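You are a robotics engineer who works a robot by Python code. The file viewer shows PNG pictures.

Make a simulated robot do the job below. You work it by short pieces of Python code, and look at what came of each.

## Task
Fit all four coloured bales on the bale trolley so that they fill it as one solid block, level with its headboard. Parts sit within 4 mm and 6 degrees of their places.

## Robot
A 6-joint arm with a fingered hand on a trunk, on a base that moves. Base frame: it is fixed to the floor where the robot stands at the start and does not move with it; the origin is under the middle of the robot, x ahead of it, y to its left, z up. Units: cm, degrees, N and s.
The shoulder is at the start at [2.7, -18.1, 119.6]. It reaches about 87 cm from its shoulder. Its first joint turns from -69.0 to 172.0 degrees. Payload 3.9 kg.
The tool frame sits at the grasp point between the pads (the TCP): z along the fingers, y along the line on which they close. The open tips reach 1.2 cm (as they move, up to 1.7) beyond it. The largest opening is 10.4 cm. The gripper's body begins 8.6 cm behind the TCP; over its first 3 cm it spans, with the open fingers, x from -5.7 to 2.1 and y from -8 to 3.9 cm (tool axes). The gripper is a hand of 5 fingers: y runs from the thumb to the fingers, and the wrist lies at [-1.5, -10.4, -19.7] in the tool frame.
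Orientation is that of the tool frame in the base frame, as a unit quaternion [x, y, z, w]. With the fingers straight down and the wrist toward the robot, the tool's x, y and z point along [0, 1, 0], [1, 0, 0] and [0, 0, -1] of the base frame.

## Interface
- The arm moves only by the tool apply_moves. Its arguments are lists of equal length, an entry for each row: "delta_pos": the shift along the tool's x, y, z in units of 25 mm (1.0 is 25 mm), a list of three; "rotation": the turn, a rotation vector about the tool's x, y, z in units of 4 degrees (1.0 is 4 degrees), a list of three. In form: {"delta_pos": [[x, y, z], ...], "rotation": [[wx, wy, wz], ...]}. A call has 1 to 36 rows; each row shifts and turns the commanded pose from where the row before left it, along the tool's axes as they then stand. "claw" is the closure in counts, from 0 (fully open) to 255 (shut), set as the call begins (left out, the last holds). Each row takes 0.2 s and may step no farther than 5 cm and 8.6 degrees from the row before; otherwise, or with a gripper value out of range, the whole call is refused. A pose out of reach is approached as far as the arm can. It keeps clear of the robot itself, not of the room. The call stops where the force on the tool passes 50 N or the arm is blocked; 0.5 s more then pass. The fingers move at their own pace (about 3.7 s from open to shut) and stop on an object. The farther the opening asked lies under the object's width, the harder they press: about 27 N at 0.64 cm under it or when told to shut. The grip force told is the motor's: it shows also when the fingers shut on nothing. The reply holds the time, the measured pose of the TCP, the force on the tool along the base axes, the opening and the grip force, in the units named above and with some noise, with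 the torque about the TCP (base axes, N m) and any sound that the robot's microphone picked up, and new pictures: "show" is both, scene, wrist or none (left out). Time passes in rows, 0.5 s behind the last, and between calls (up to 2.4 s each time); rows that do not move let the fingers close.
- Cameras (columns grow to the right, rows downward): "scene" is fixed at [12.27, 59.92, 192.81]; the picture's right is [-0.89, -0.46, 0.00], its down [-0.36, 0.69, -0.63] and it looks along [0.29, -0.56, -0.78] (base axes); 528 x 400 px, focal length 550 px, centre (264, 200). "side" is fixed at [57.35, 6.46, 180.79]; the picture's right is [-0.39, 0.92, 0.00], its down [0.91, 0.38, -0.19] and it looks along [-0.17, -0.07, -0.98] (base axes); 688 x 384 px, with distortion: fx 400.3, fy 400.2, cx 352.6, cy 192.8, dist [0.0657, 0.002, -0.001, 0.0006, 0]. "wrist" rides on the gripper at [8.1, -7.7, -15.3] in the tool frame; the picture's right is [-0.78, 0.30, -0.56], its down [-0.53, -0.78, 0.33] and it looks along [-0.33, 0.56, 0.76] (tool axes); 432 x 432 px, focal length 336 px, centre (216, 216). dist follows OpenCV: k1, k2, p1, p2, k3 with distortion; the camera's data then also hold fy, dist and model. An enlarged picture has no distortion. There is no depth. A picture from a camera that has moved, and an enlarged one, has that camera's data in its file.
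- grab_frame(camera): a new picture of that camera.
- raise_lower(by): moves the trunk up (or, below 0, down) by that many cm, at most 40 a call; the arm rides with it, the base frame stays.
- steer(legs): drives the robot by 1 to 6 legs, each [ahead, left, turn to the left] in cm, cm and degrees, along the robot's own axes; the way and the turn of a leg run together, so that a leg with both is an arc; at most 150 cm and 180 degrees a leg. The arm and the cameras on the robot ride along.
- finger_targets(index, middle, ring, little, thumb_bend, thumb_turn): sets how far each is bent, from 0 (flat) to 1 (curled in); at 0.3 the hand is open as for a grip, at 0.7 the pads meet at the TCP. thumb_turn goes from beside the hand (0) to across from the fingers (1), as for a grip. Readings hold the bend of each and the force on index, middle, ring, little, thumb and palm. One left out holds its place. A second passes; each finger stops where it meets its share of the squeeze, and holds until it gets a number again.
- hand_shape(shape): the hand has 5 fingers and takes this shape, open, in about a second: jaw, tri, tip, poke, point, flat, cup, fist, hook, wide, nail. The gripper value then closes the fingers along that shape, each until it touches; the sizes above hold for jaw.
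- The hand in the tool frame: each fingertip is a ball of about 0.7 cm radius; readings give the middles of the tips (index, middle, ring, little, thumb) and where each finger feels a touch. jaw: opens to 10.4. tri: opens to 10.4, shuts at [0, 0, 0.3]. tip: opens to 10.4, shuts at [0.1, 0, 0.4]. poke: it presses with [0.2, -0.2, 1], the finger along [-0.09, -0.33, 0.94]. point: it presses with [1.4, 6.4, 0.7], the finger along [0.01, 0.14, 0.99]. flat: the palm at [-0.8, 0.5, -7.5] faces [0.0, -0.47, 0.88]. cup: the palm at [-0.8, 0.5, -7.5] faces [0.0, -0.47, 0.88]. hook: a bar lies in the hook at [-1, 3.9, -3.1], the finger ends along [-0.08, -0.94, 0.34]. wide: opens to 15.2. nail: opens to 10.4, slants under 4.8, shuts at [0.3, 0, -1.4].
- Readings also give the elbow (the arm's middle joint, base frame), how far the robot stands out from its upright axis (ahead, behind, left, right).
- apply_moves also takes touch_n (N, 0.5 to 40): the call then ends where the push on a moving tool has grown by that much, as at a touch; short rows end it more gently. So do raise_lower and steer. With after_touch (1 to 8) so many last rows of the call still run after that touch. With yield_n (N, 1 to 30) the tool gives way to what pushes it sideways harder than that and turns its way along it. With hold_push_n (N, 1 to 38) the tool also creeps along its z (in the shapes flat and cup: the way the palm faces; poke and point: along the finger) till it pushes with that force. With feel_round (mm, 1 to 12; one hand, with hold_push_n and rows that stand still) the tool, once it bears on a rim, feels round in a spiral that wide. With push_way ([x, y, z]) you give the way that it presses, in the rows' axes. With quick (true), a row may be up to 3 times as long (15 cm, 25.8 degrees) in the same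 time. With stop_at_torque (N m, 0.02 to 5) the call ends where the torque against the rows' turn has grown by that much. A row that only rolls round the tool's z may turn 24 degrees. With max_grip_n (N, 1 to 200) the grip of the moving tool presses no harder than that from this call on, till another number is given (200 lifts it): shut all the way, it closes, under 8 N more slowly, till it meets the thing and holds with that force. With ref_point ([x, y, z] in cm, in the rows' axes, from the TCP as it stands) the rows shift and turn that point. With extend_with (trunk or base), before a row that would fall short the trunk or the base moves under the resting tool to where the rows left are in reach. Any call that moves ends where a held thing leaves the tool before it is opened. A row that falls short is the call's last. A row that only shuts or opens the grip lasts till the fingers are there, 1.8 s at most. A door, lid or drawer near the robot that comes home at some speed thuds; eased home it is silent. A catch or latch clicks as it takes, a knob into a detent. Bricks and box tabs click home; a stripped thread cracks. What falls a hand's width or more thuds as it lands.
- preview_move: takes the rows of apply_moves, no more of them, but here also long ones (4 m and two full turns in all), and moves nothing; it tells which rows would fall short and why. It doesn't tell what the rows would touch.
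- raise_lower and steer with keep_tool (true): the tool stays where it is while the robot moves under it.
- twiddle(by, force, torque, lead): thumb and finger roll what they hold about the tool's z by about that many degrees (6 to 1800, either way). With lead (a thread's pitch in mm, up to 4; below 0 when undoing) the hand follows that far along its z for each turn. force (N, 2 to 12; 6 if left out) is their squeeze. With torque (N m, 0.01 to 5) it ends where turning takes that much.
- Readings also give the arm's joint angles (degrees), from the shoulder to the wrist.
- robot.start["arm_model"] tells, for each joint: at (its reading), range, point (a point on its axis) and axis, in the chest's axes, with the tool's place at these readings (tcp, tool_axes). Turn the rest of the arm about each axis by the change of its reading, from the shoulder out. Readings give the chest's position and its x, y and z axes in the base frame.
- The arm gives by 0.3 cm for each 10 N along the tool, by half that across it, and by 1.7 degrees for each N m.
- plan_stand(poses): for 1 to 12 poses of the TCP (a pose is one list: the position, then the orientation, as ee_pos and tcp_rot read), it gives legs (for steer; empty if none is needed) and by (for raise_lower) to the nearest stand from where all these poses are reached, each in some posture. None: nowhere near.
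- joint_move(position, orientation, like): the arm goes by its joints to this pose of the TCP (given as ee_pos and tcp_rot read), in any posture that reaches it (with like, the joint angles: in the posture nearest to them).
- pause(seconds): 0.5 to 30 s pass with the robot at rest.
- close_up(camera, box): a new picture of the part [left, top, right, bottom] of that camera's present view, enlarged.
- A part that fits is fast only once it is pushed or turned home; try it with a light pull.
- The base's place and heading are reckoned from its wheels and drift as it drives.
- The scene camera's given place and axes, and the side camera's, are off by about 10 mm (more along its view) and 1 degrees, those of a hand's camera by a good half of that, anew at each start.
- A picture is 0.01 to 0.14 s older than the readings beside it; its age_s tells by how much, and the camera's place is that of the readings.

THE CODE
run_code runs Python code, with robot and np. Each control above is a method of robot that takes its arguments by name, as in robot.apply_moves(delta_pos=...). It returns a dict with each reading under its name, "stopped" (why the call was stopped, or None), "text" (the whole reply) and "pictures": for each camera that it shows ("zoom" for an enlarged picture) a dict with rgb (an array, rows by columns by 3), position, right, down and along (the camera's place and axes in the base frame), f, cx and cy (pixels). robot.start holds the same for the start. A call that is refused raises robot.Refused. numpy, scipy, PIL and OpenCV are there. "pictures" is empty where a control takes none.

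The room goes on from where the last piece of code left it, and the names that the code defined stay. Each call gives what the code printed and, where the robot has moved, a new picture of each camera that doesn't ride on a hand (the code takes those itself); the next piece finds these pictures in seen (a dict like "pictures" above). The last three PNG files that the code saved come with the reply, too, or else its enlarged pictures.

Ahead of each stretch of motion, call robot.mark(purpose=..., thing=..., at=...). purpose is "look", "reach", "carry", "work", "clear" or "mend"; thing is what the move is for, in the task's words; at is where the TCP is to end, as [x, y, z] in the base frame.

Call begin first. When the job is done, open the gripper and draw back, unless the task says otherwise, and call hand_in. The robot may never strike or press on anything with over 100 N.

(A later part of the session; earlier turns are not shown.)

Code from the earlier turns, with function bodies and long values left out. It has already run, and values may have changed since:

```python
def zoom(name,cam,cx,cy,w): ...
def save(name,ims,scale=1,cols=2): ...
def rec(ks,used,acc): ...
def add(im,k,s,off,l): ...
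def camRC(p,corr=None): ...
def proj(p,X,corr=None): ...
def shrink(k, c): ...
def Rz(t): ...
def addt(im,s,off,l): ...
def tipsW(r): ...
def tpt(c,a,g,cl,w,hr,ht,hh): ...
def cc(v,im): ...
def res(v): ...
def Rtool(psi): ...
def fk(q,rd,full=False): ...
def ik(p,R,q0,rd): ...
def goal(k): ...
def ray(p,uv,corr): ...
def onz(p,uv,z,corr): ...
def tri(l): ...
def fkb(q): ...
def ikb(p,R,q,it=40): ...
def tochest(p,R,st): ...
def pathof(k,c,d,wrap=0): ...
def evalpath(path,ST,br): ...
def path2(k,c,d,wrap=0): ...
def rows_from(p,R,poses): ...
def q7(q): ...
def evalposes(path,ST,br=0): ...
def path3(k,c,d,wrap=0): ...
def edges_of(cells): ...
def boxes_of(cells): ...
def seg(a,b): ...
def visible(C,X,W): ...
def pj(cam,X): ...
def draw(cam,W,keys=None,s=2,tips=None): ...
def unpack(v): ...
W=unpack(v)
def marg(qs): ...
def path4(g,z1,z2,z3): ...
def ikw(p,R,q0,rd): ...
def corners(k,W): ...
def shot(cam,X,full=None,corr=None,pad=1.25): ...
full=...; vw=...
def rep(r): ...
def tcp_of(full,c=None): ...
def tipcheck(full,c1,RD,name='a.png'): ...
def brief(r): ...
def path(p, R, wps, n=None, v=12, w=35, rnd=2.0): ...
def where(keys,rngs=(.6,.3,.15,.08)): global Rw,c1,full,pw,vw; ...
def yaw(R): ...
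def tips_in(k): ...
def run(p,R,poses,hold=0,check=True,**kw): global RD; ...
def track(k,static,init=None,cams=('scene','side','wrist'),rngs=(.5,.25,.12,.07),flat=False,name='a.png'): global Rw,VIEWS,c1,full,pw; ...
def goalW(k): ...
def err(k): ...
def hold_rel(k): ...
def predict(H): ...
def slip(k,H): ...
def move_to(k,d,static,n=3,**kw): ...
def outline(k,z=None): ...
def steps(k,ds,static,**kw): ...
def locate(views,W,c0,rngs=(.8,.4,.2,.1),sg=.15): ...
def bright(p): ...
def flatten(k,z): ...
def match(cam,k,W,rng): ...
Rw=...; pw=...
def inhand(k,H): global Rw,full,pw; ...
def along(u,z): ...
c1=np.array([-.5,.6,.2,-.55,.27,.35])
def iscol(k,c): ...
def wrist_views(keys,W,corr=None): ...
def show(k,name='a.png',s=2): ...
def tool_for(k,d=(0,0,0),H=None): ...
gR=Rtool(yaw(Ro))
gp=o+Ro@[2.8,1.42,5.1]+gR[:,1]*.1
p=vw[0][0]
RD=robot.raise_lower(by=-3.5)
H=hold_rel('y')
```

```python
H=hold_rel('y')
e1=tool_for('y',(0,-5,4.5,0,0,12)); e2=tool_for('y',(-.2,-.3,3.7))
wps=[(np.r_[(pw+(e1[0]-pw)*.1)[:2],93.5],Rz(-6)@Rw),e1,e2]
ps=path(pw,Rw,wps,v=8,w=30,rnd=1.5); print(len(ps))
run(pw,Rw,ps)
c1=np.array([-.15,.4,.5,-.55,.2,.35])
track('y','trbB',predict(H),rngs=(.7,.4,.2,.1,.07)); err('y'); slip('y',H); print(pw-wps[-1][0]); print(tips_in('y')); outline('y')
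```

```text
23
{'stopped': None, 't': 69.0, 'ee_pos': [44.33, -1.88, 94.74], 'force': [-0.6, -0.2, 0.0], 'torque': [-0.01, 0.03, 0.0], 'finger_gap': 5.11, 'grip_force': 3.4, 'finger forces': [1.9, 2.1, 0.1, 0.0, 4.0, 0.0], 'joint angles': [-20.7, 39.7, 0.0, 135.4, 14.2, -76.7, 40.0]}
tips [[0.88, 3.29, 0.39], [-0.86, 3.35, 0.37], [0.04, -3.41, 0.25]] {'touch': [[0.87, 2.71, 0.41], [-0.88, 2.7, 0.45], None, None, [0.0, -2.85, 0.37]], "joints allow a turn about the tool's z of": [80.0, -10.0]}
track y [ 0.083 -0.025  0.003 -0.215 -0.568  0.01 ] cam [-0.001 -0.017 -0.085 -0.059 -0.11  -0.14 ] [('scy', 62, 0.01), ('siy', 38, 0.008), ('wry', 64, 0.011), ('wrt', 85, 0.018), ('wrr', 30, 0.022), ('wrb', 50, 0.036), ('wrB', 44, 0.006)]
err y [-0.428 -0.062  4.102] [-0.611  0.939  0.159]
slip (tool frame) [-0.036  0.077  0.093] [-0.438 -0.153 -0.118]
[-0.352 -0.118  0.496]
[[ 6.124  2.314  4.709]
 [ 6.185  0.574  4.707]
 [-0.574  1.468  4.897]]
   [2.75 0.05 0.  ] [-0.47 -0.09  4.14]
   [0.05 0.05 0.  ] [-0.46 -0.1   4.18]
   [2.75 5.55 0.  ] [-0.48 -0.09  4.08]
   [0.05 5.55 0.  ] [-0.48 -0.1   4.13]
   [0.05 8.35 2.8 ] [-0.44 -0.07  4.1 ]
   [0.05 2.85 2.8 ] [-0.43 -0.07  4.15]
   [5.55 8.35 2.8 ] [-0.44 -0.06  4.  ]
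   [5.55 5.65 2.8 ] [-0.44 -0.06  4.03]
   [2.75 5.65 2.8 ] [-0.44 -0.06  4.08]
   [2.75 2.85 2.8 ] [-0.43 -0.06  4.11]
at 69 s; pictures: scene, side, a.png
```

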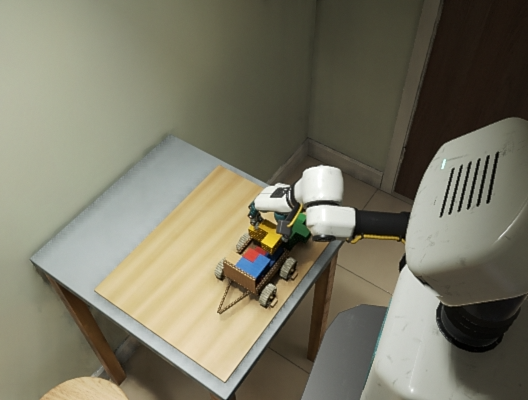

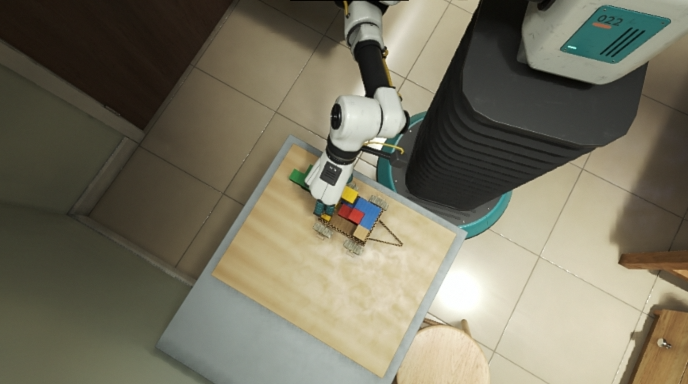

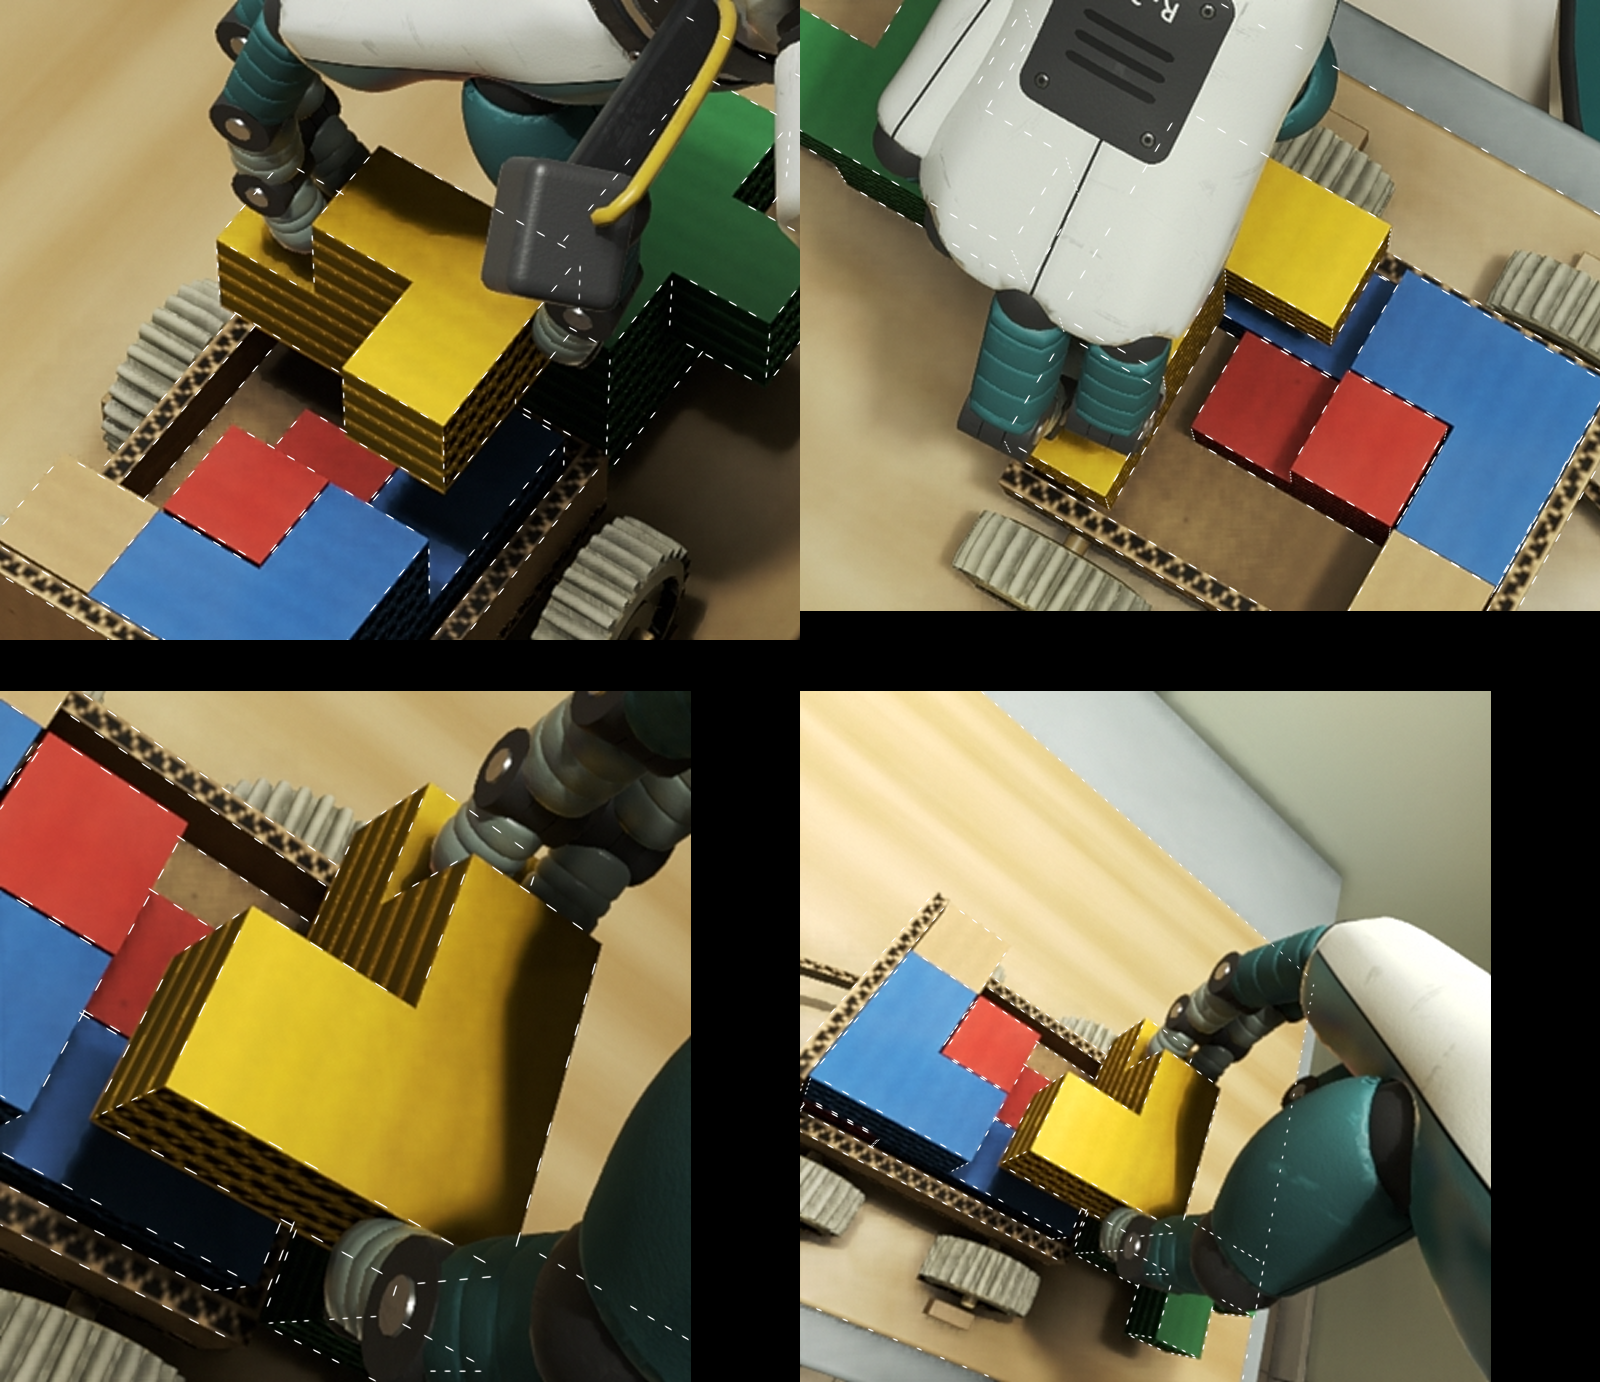

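```python
track('b','tB',rngs=(.2,.1,.07),name='b.png'); err('b'); flatten('b',W['t'][0][2]+.05)
track('r','tB',rngs=(.2,.1,.07),name='b.png'); err('r'); flatten('r',W['t'][0][2]+.05)
track('y','trbB',rngs=(.2,.1,.07)); err('y')
steps('y',[(-.35,-.15,3.8),(-.25,-.3,3.3),(-.25,-.3,2.8),(-.22,-.28,2.4),(-.13,-.18,2.2),(-.04,-.06,2.1)],'trbB',touch_n=2.5); outline('y')
```

```text
track b [-0.003  0.041  0.025 -0.309 -0.437  0.215] cam [-0.043  0.007  0.016 -0.015 -0.057 -0.027] [('scb', 47, 0.014), ('sib', 46, 0.018), ('wrb', 49, 0.01), ('wrt', 86, 0.014), ('wrB', 44, 0.004)]
err b [ 0.046 -0.092  0.056] [-0.473  0.249  0.077]
track r [-0.001  0.006  0.014 -0.361 -0.059  0.042] cam [ 0.098 -0.015 -0.067  0.032  0.131  0.051] [('scr', 26, 0.007), ('sir', 40, 0.007), ('wrr', 30, 0.018), ('wrt', 86, 0.016), ('wrB', 44, 0.004)]
err r [-0.022 -0.063  0.044] [-0.105  0.35   0.087]
track y [-0.001  0.004 -0.007  0.038 -0.017 -0.037] cam [-0.077  0.008  0.069 -0.026 -0.102 -0.039] [('scy', 62, 0.008), ('siy', 38, 0.005), ('wry', 65, 0.008), ('wrt', 86, 0.012), ('wrr', 30, 0.024), ('wrb', 50, 0.01), ('wrB', 44, 0.006)]
err y [-0.424 -0.061  4.096] [-0.623  0.899  0.122]
{'stopped': None, 't': 71.3, 'ee_pos': [44.7, -1.51, 92.63], 'force': [-0.2, 0.3, -0.3], 'torque': [0.01, -0.01, -0.01], 'finger_gap': 5.11, 'grip_force': 3.8, 'finger forces': [1.9, 2.1, 0.1, 0.0, 4.0, 0.0], 'joint angles': [-19.1, 34.2, 0.0, 132.0, 13.0, -75.8, 35.3]}
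tips [[0.88, 3.29, 0.39], [-0.86, 3.35, 0.37], [0.04, -3.41, 0.25]] {'touch': [[0.87, 2.68, 0.44], [-0.88, 2.71, 0.37], None, None, [0.03, -2.81, 0.28]], "joints allow a turn about the tool's z of": [80.0, -120.0]}
track y [ 0.074 -0.1   -0.065 -0.05  -0.052  0.034] cam [ 0.027  0.025  0.132 -0.081 -0.109  0.001] [('scy', 55, 0.005), ('siy', 36, 0.008), ('wry', 60, 0.012), ('wrt', 82, 0.018), ('wrr', 26, 0.023), ('wrb', 49, 0.019), ('wrB', 37, 0.006)]
slip (tool frame) [ 0.003 -0.008 -0.005] [ 0.063  0.017 -0.024]
tcp miss [ 0.349  0.027 -0.038]
err y [ 0.035 -0.393  2.067] [0.014 0.002 0.123]
   [2.75 0.05 0.  ] [ 0.05 -0.39  2.07]
   [0.05 0.05 0.  ] [ 0.05 -0.4   2.07]
   [2.75 5.55 0.  ] [ 0.03 -0.39  2.07]
   [0.05 5.55 0.  ] [ 0.03 -0.4   2.07]
   [0.05 8.35 2.8 ] [ 0.03 -0.4   2.07]
   [0.05 2.85 2.8 ] [ 0.04 -0.4   2.07]
   [5.55 8.35 2.8 ] [ 0.03 -0.38  2.07]
   [5.55 5.65 2.8 ] [ 0.03 -0.38  2.07]
   [2.75 5.65 2.8 ] [ 0.03 -0.39  2.07]
   [2.75 2.85 2.8 ] [ 0.04 -0.39  2.07]
at 71 s; pictures: scene, side, b.png, a.png
```

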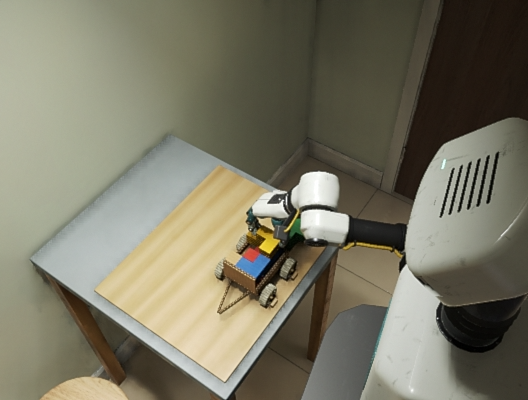

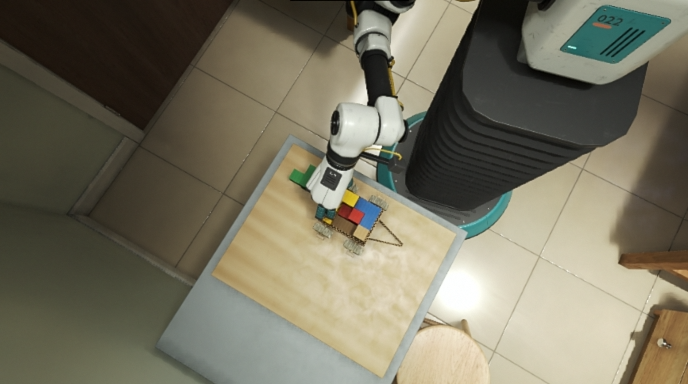

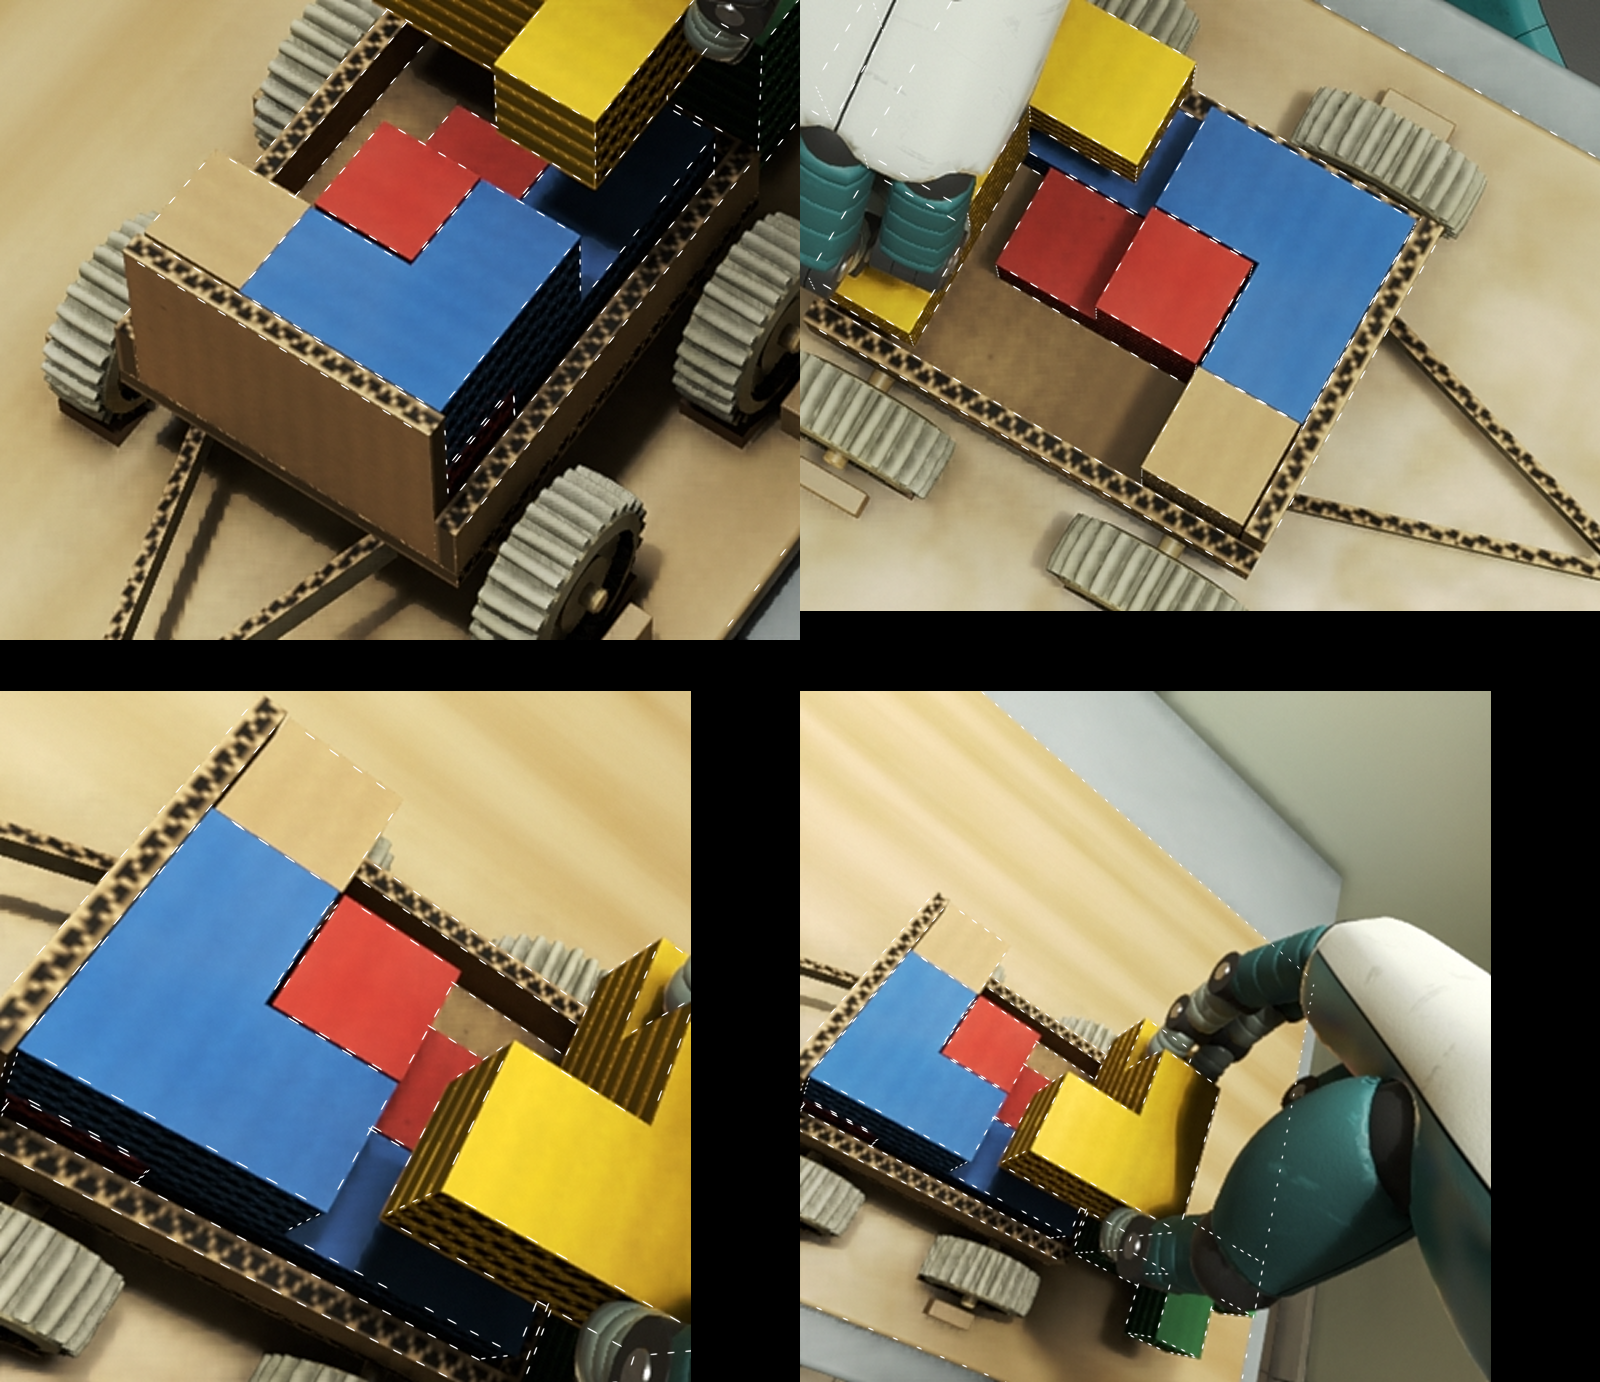

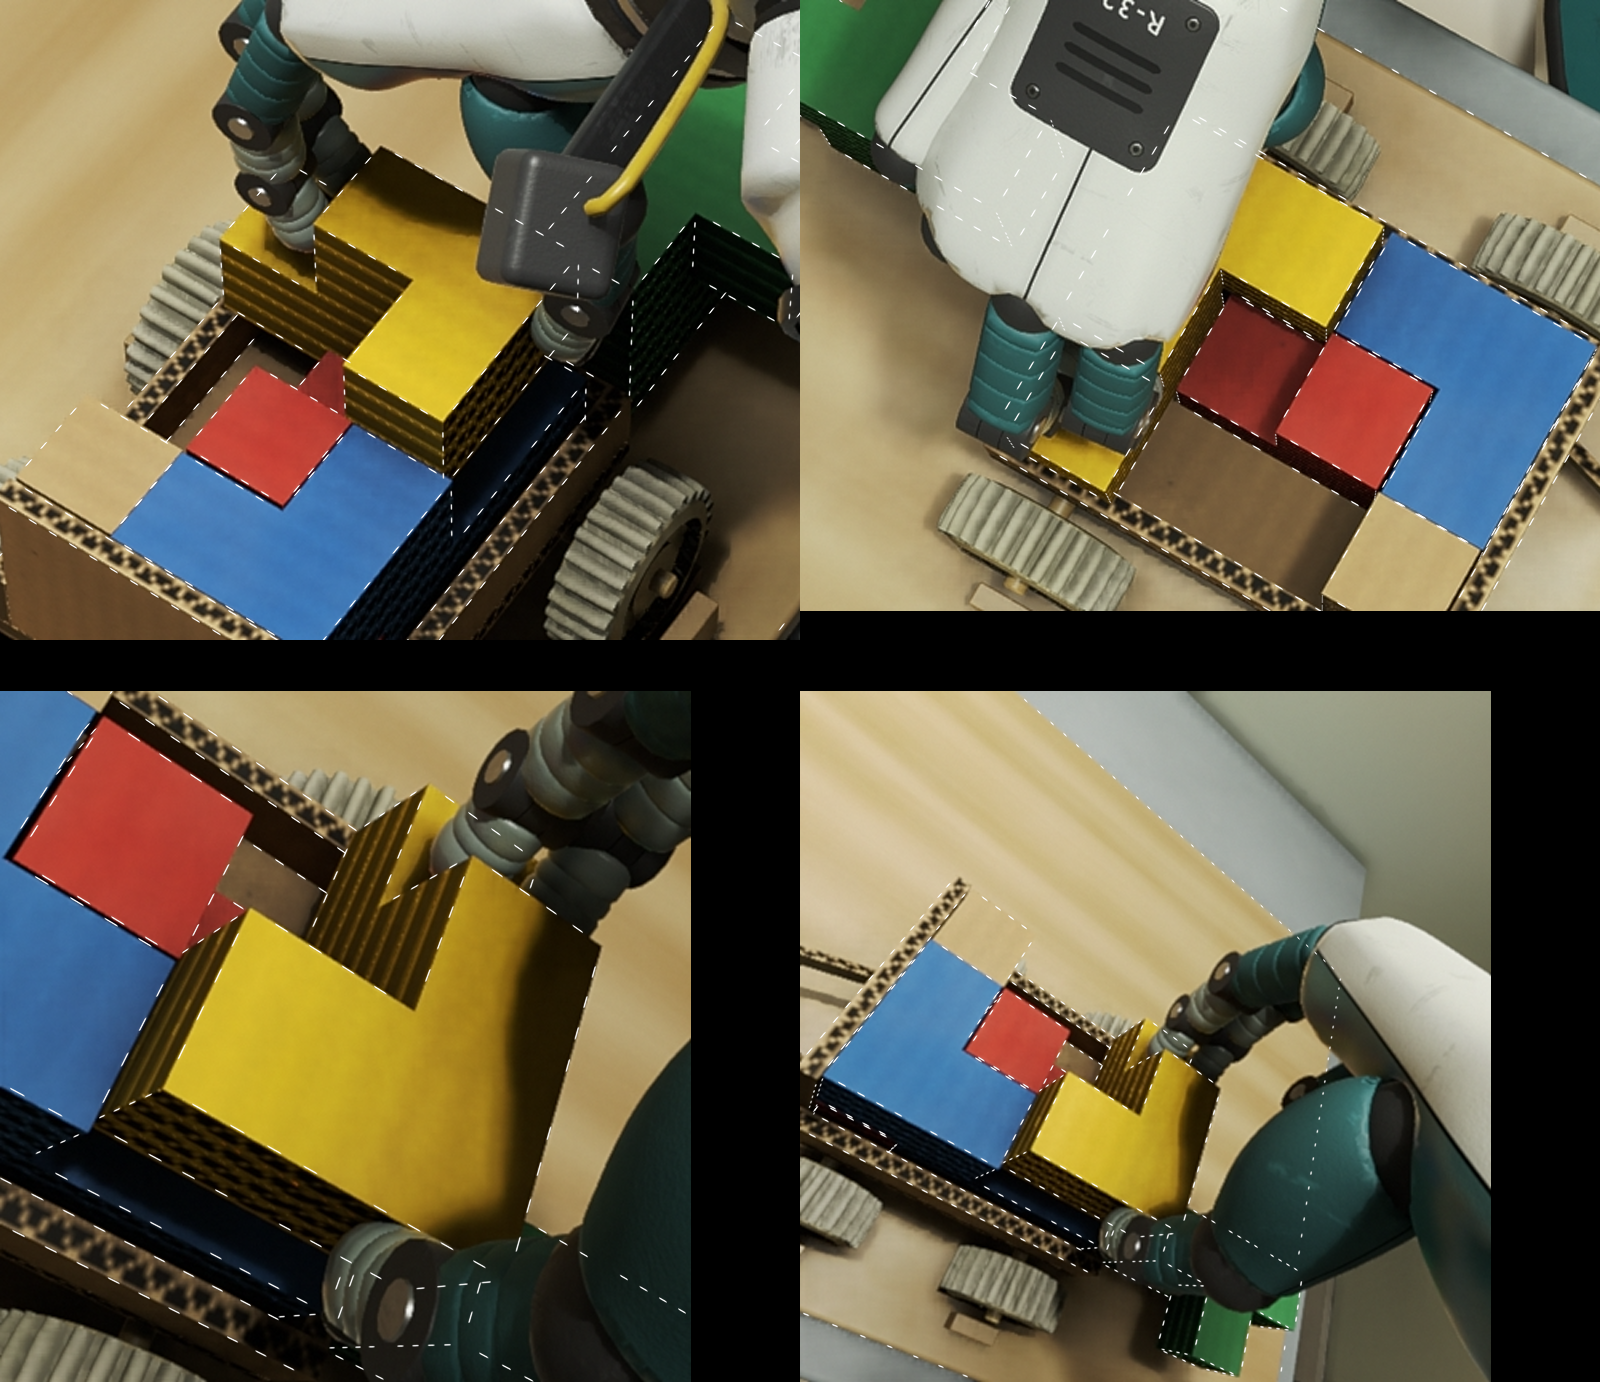

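```python
steps('y',[(.03,-.22,2.07),(.02,-.07,2.05),(.02,.02,2.03)],'trbB',touch_n=2.5); outline('y')
```

```text
{'stopped': None, 't': 72.3, 'ee_pos': [44.48, -1.54, 92.51], 'force': [0.7, -0.7, -0.2], 'torque': [-0.01, -0.02, -0.01], 'finger_gap': 5.11, 'grip_force': 3.3, 'finger forces': [1.9, 2.0, 0.0, 0.0, 4.1, 0.0], 'joint angles': [-20.0, 34.2, 0.0, 132.4, 12.6, -75.3, 35.6]}
tips [[0.88, 3.29, 0.39], [-0.86, 3.35, 0.37], [0.04, -3.41, 0.25]] {'touch': [[0.88, 2.65, 0.48], [-0.84, 2.69, 0.39], None, None, [-0.04, -2.85, 0.24]], "joints allow a turn about the tool's z of": [80.0, -60.0]}
track y [-0.116  0.072  0.062  0.002 -0.058  0.052] cam [-0.023  0.056 -0.146 -0.018  0.081 -0.007] [('scy', 55, 0.006), ('siy', 37, 0.004), ('wry', 59, 0.01), ('wrt', 84, 0.014), ('wrr', 28, 0.021), ('wrb', 42, 0.024), ('wrB', 38, 0.004)]
slip (tool frame) [-0.003  0.008  0.006] [-0.084 -0.064 -0.021]
tcp miss [ 0.03   0.039 -0.117]
err y [ 0.063 -0.016  1.908] [-0.14  -0.046  0.146]
   [2.75 0.05 0.  ] [ 0.08 -0.02  1.92]
   [0.05 0.05 0.  ] [ 0.08 -0.03  1.92]
   [2.75 5.55 0.  ] [ 0.06 -0.02  1.91]
   [0.05 5.55 0.  ] [ 0.06 -0.03  1.9 ]
   [0.05 8.35 2.8 ] [ 0.05 -0.02  1.9 ]
   [0.05 2.85 2.8 ] [ 0.07 -0.02  1.91]
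   [5.55 8.35 2.8 ] [ 0.05 -0.01  1.9 ]
   [5.55 5.65 2.8 ] [ 0.06 -0.01  1.91]
   [2.75 5.65 2.8 ] [ 0.06 -0.01  1.91]
   [2.75 2.85 2.8 ] [ 0.07 -0.01  1.91]
at 72 s; pictures: scene, side, a.png
```

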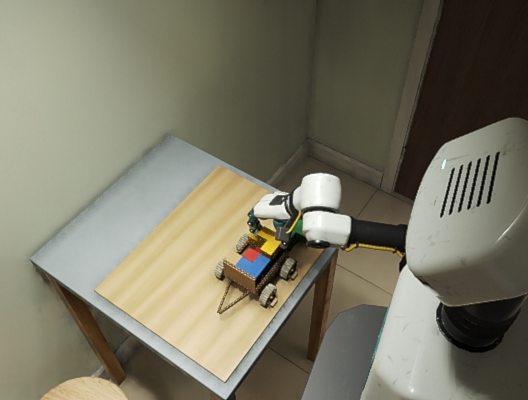

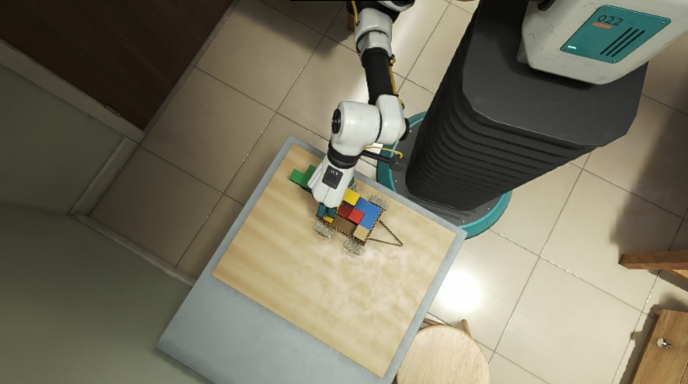

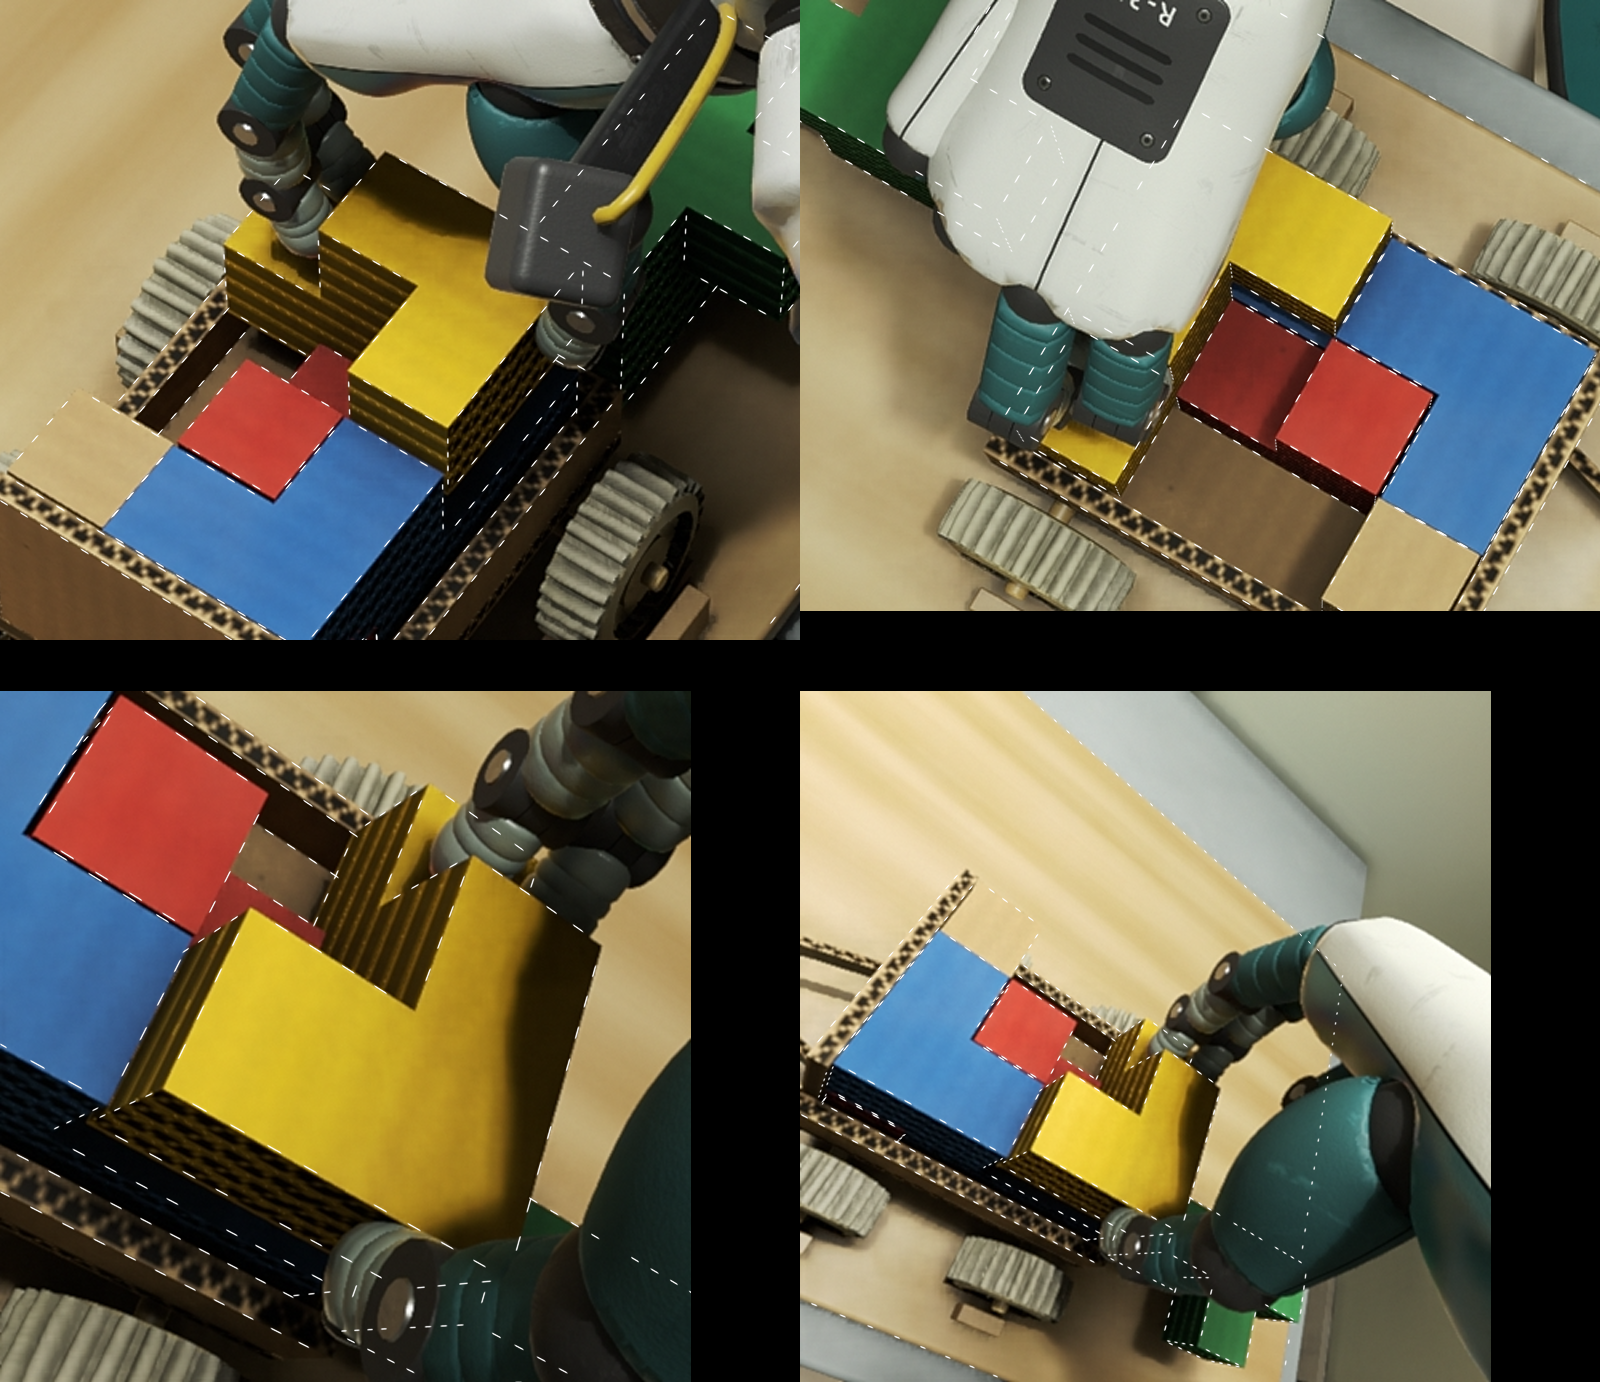

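```python
steps('y',[(.04,.02,1.75),(.03,.03,1.5),(.01,.04,1.2),(-.02,.04,.9),(-.04,.05,.65)],'trbB',touch_n=2.5); outline('y')
```

```text
{'stopped': None, 't': 73.8, 'ee_pos': [44.22, -1.52, 91.12], 'force': [0.3, 0.7, -0.1], 'torque': [0.02, -0.03, -0.01], 'finger_gap': 5.11, 'grip_force': 4.0, 'finger forces': [1.9, 2.1, 0.0, 0.0, 4.1, 0.1], 'joint angles': [-20.4, 32.0, 0.0, 130.6, 11.0, -73.6, 34.3]}
tips [[0.88, 3.29, 0.39], [-0.86, 3.35, 0.37], [0.04, -3.41, 0.25]] {'touch': [[0.93, 2.7, 0.37], [-0.97, 2.69, 0.46], None, None, [0.03, -2.75, 0.25]], "joints allow a turn about the tool's z of": [50.0, -120.0]}
track y [-0.065  0.086  0.032  0.075 -0.003 -0.051] cam [-0.009  0.031 -0.077 -0.068  0.169  0.077] [('scy', 53, 0.01), ('siy', 35, 0.002), ('wry', 55, 0.009), ('wrt', 84, 0.023), ('wrr', 28, 0.022), ('wrb', 50, 0.035), ('wrB', 35, 0.005)]
slip (tool frame) [ 0.011 -0.013 -0.011] [-0.057 -0.033  0.202]
tcp miss [-0.024  0.03  -0.043]
err y [-0.003  0.08   0.622] [-0.184 -0.162 -0.461]
   [2.75 0.05 0.  ] [-0.03  0.06  0.64]
   [0.05 0.05 0.  ] [-0.03  0.09  0.63]
   [2.75 5.55 0.  ] [0.01 0.06 0.62]
   [0.05 5.55 0.  ] [0.01 0.09 0.61]
   [0.05 8.35 2.8 ] [0.03 0.09 0.61]
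   [0.05 2.85 2.8 ] [-0.02  0.09  0.62]
   [5.55 8.35 2.8 ] [0.03 0.05 0.62]
   [5.55 5.65 2.8 ] [0.   0.05 0.63]
   [2.75 5.65 2.8 ] [0.   0.07 0.62]
   [2.75 2.85 2.8 ] [-0.02  0.07  0.63]
at 74 s; pictures: scene, side, a.png
```

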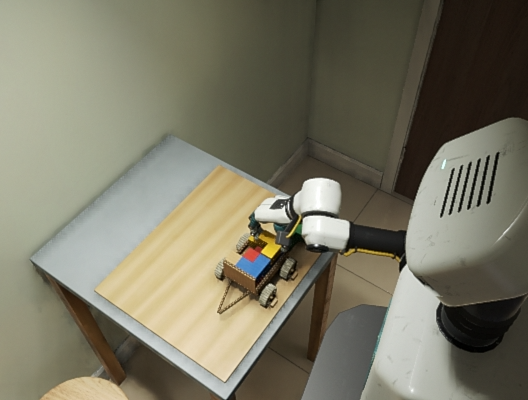

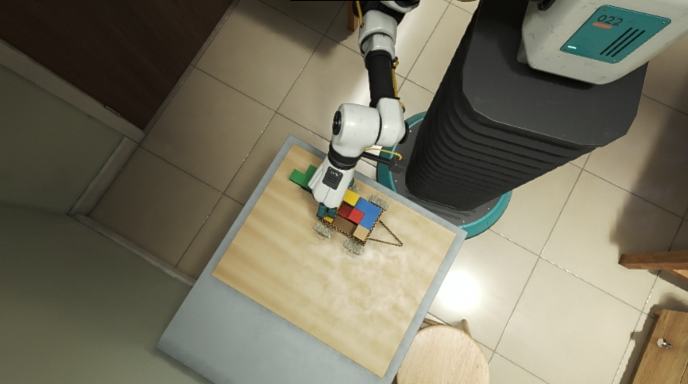

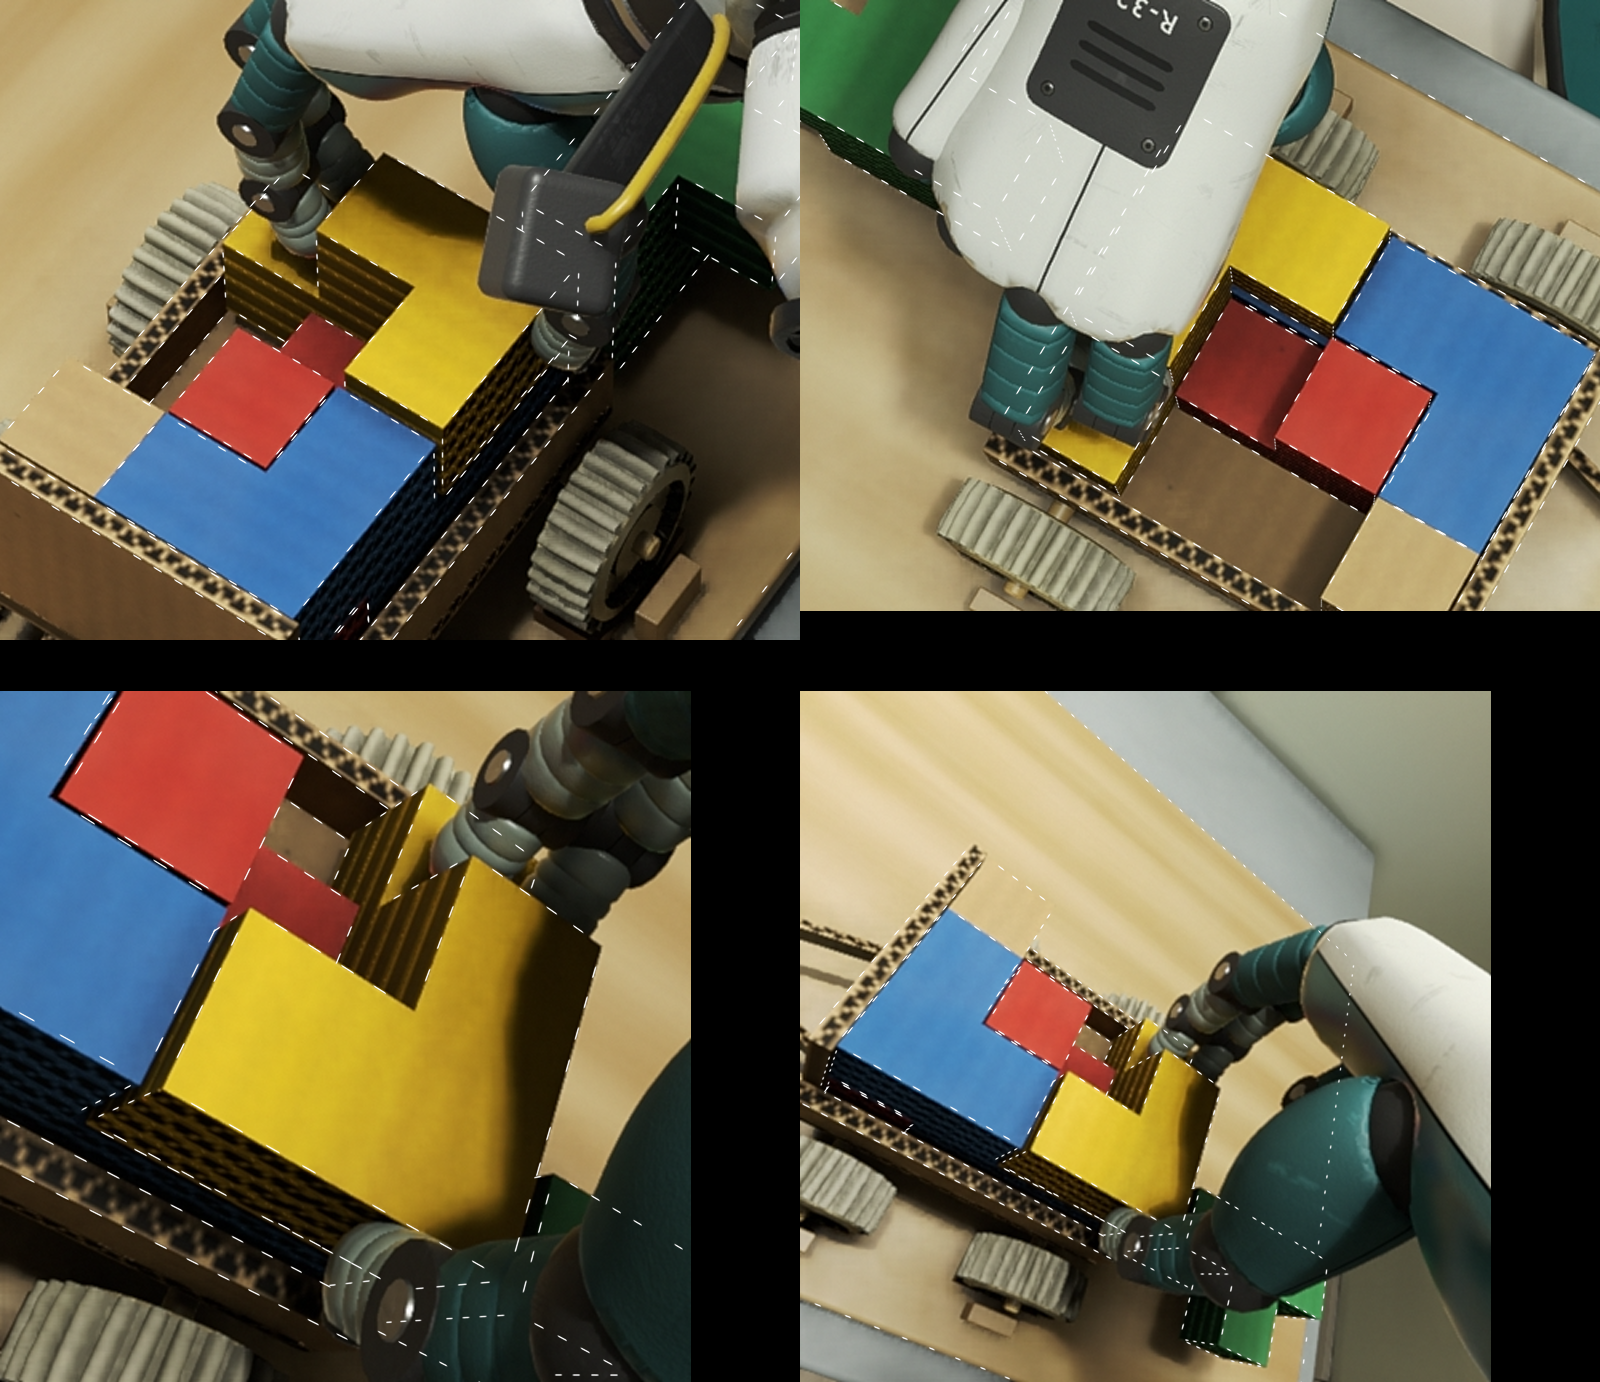

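```python
steps('y',[(-.03,.07,.4),(-.05,.07,.2),(-.06,.07,.06)],'trB',touch_n=2.5); outline('y')
```

```text
{'stopped': None, 't': 74.9, 'ee_pos': [44.28, -1.64, 90.69], 'force': [-0.6, 0.1, -0.7], 'torque': [-0.02, -0.01, 0.02], 'finger_gap': 5.11, 'grip_force': 3.6, 'finger forces': [1.8, 1.8, 0.0, 0.1, 3.7, 0.0], 'joint angles': [-20.4, 31.5, 0.0, 129.9, 11.2, -73.2, 33.3]}
tips [[0.88, 3.29, 0.39], [-0.86, 3.35, 0.37], [0.18, -3.39, 0.36]] {'touch': [[0.85, 2.67, 0.4], [-0.82, 2.76, 0.38], None, None, [-0.07, -2.78, 0.34]], "joints allow a turn about the tool's z of": [90.0, -120.0]}
track y [ 0.171 -0.073  0.012 -0.086 -0.004 -0.192] cam [ 0.059 -0.146  0.089  0.099 -0.128  0.035] [('scy', 52, 0.011), ('siy', 38, 0.006), ('wry', 53, 0.011), ('wrt', 85, 0.017), ('wrr', 26, 0.019), ('wrB', 35, 0.007)]
slip (tool frame) [-0.001  0.011  0.017] [-0.037  0.066  0.122]
tcp miss [-0.09   0.019  0.046]
err y [-0.053  0.156  0.087] [ 0.168 -0.034 -0.069]
   [2.75 0.05 0.  ] [-0.06  0.16  0.07]
   [0.05 0.05 0.  ] [-0.06  0.17  0.07]
   [2.75 5.55 0.  ] [-0.05  0.16  0.09]
   [0.05 5.55 0.  ] [-0.05  0.17  0.09]
   [0.05 8.35 2.8 ] [-0.05  0.16  0.1 ]
   [0.05 2.85 2.8 ] [-0.05  0.16  0.08]
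   [5.55 8.35 2.8 ] [-0.05  0.15  0.1 ]
   [5.55 5.65 2.8 ] [-0.05  0.15  0.09]
   [2.75 5.65 2.8 ] [-0.05  0.16  0.09]
   [2.75 2.85 2.8 ] [-0.05  0.16  0.08]
at 75 s; pictures: scene, side, a.png
```

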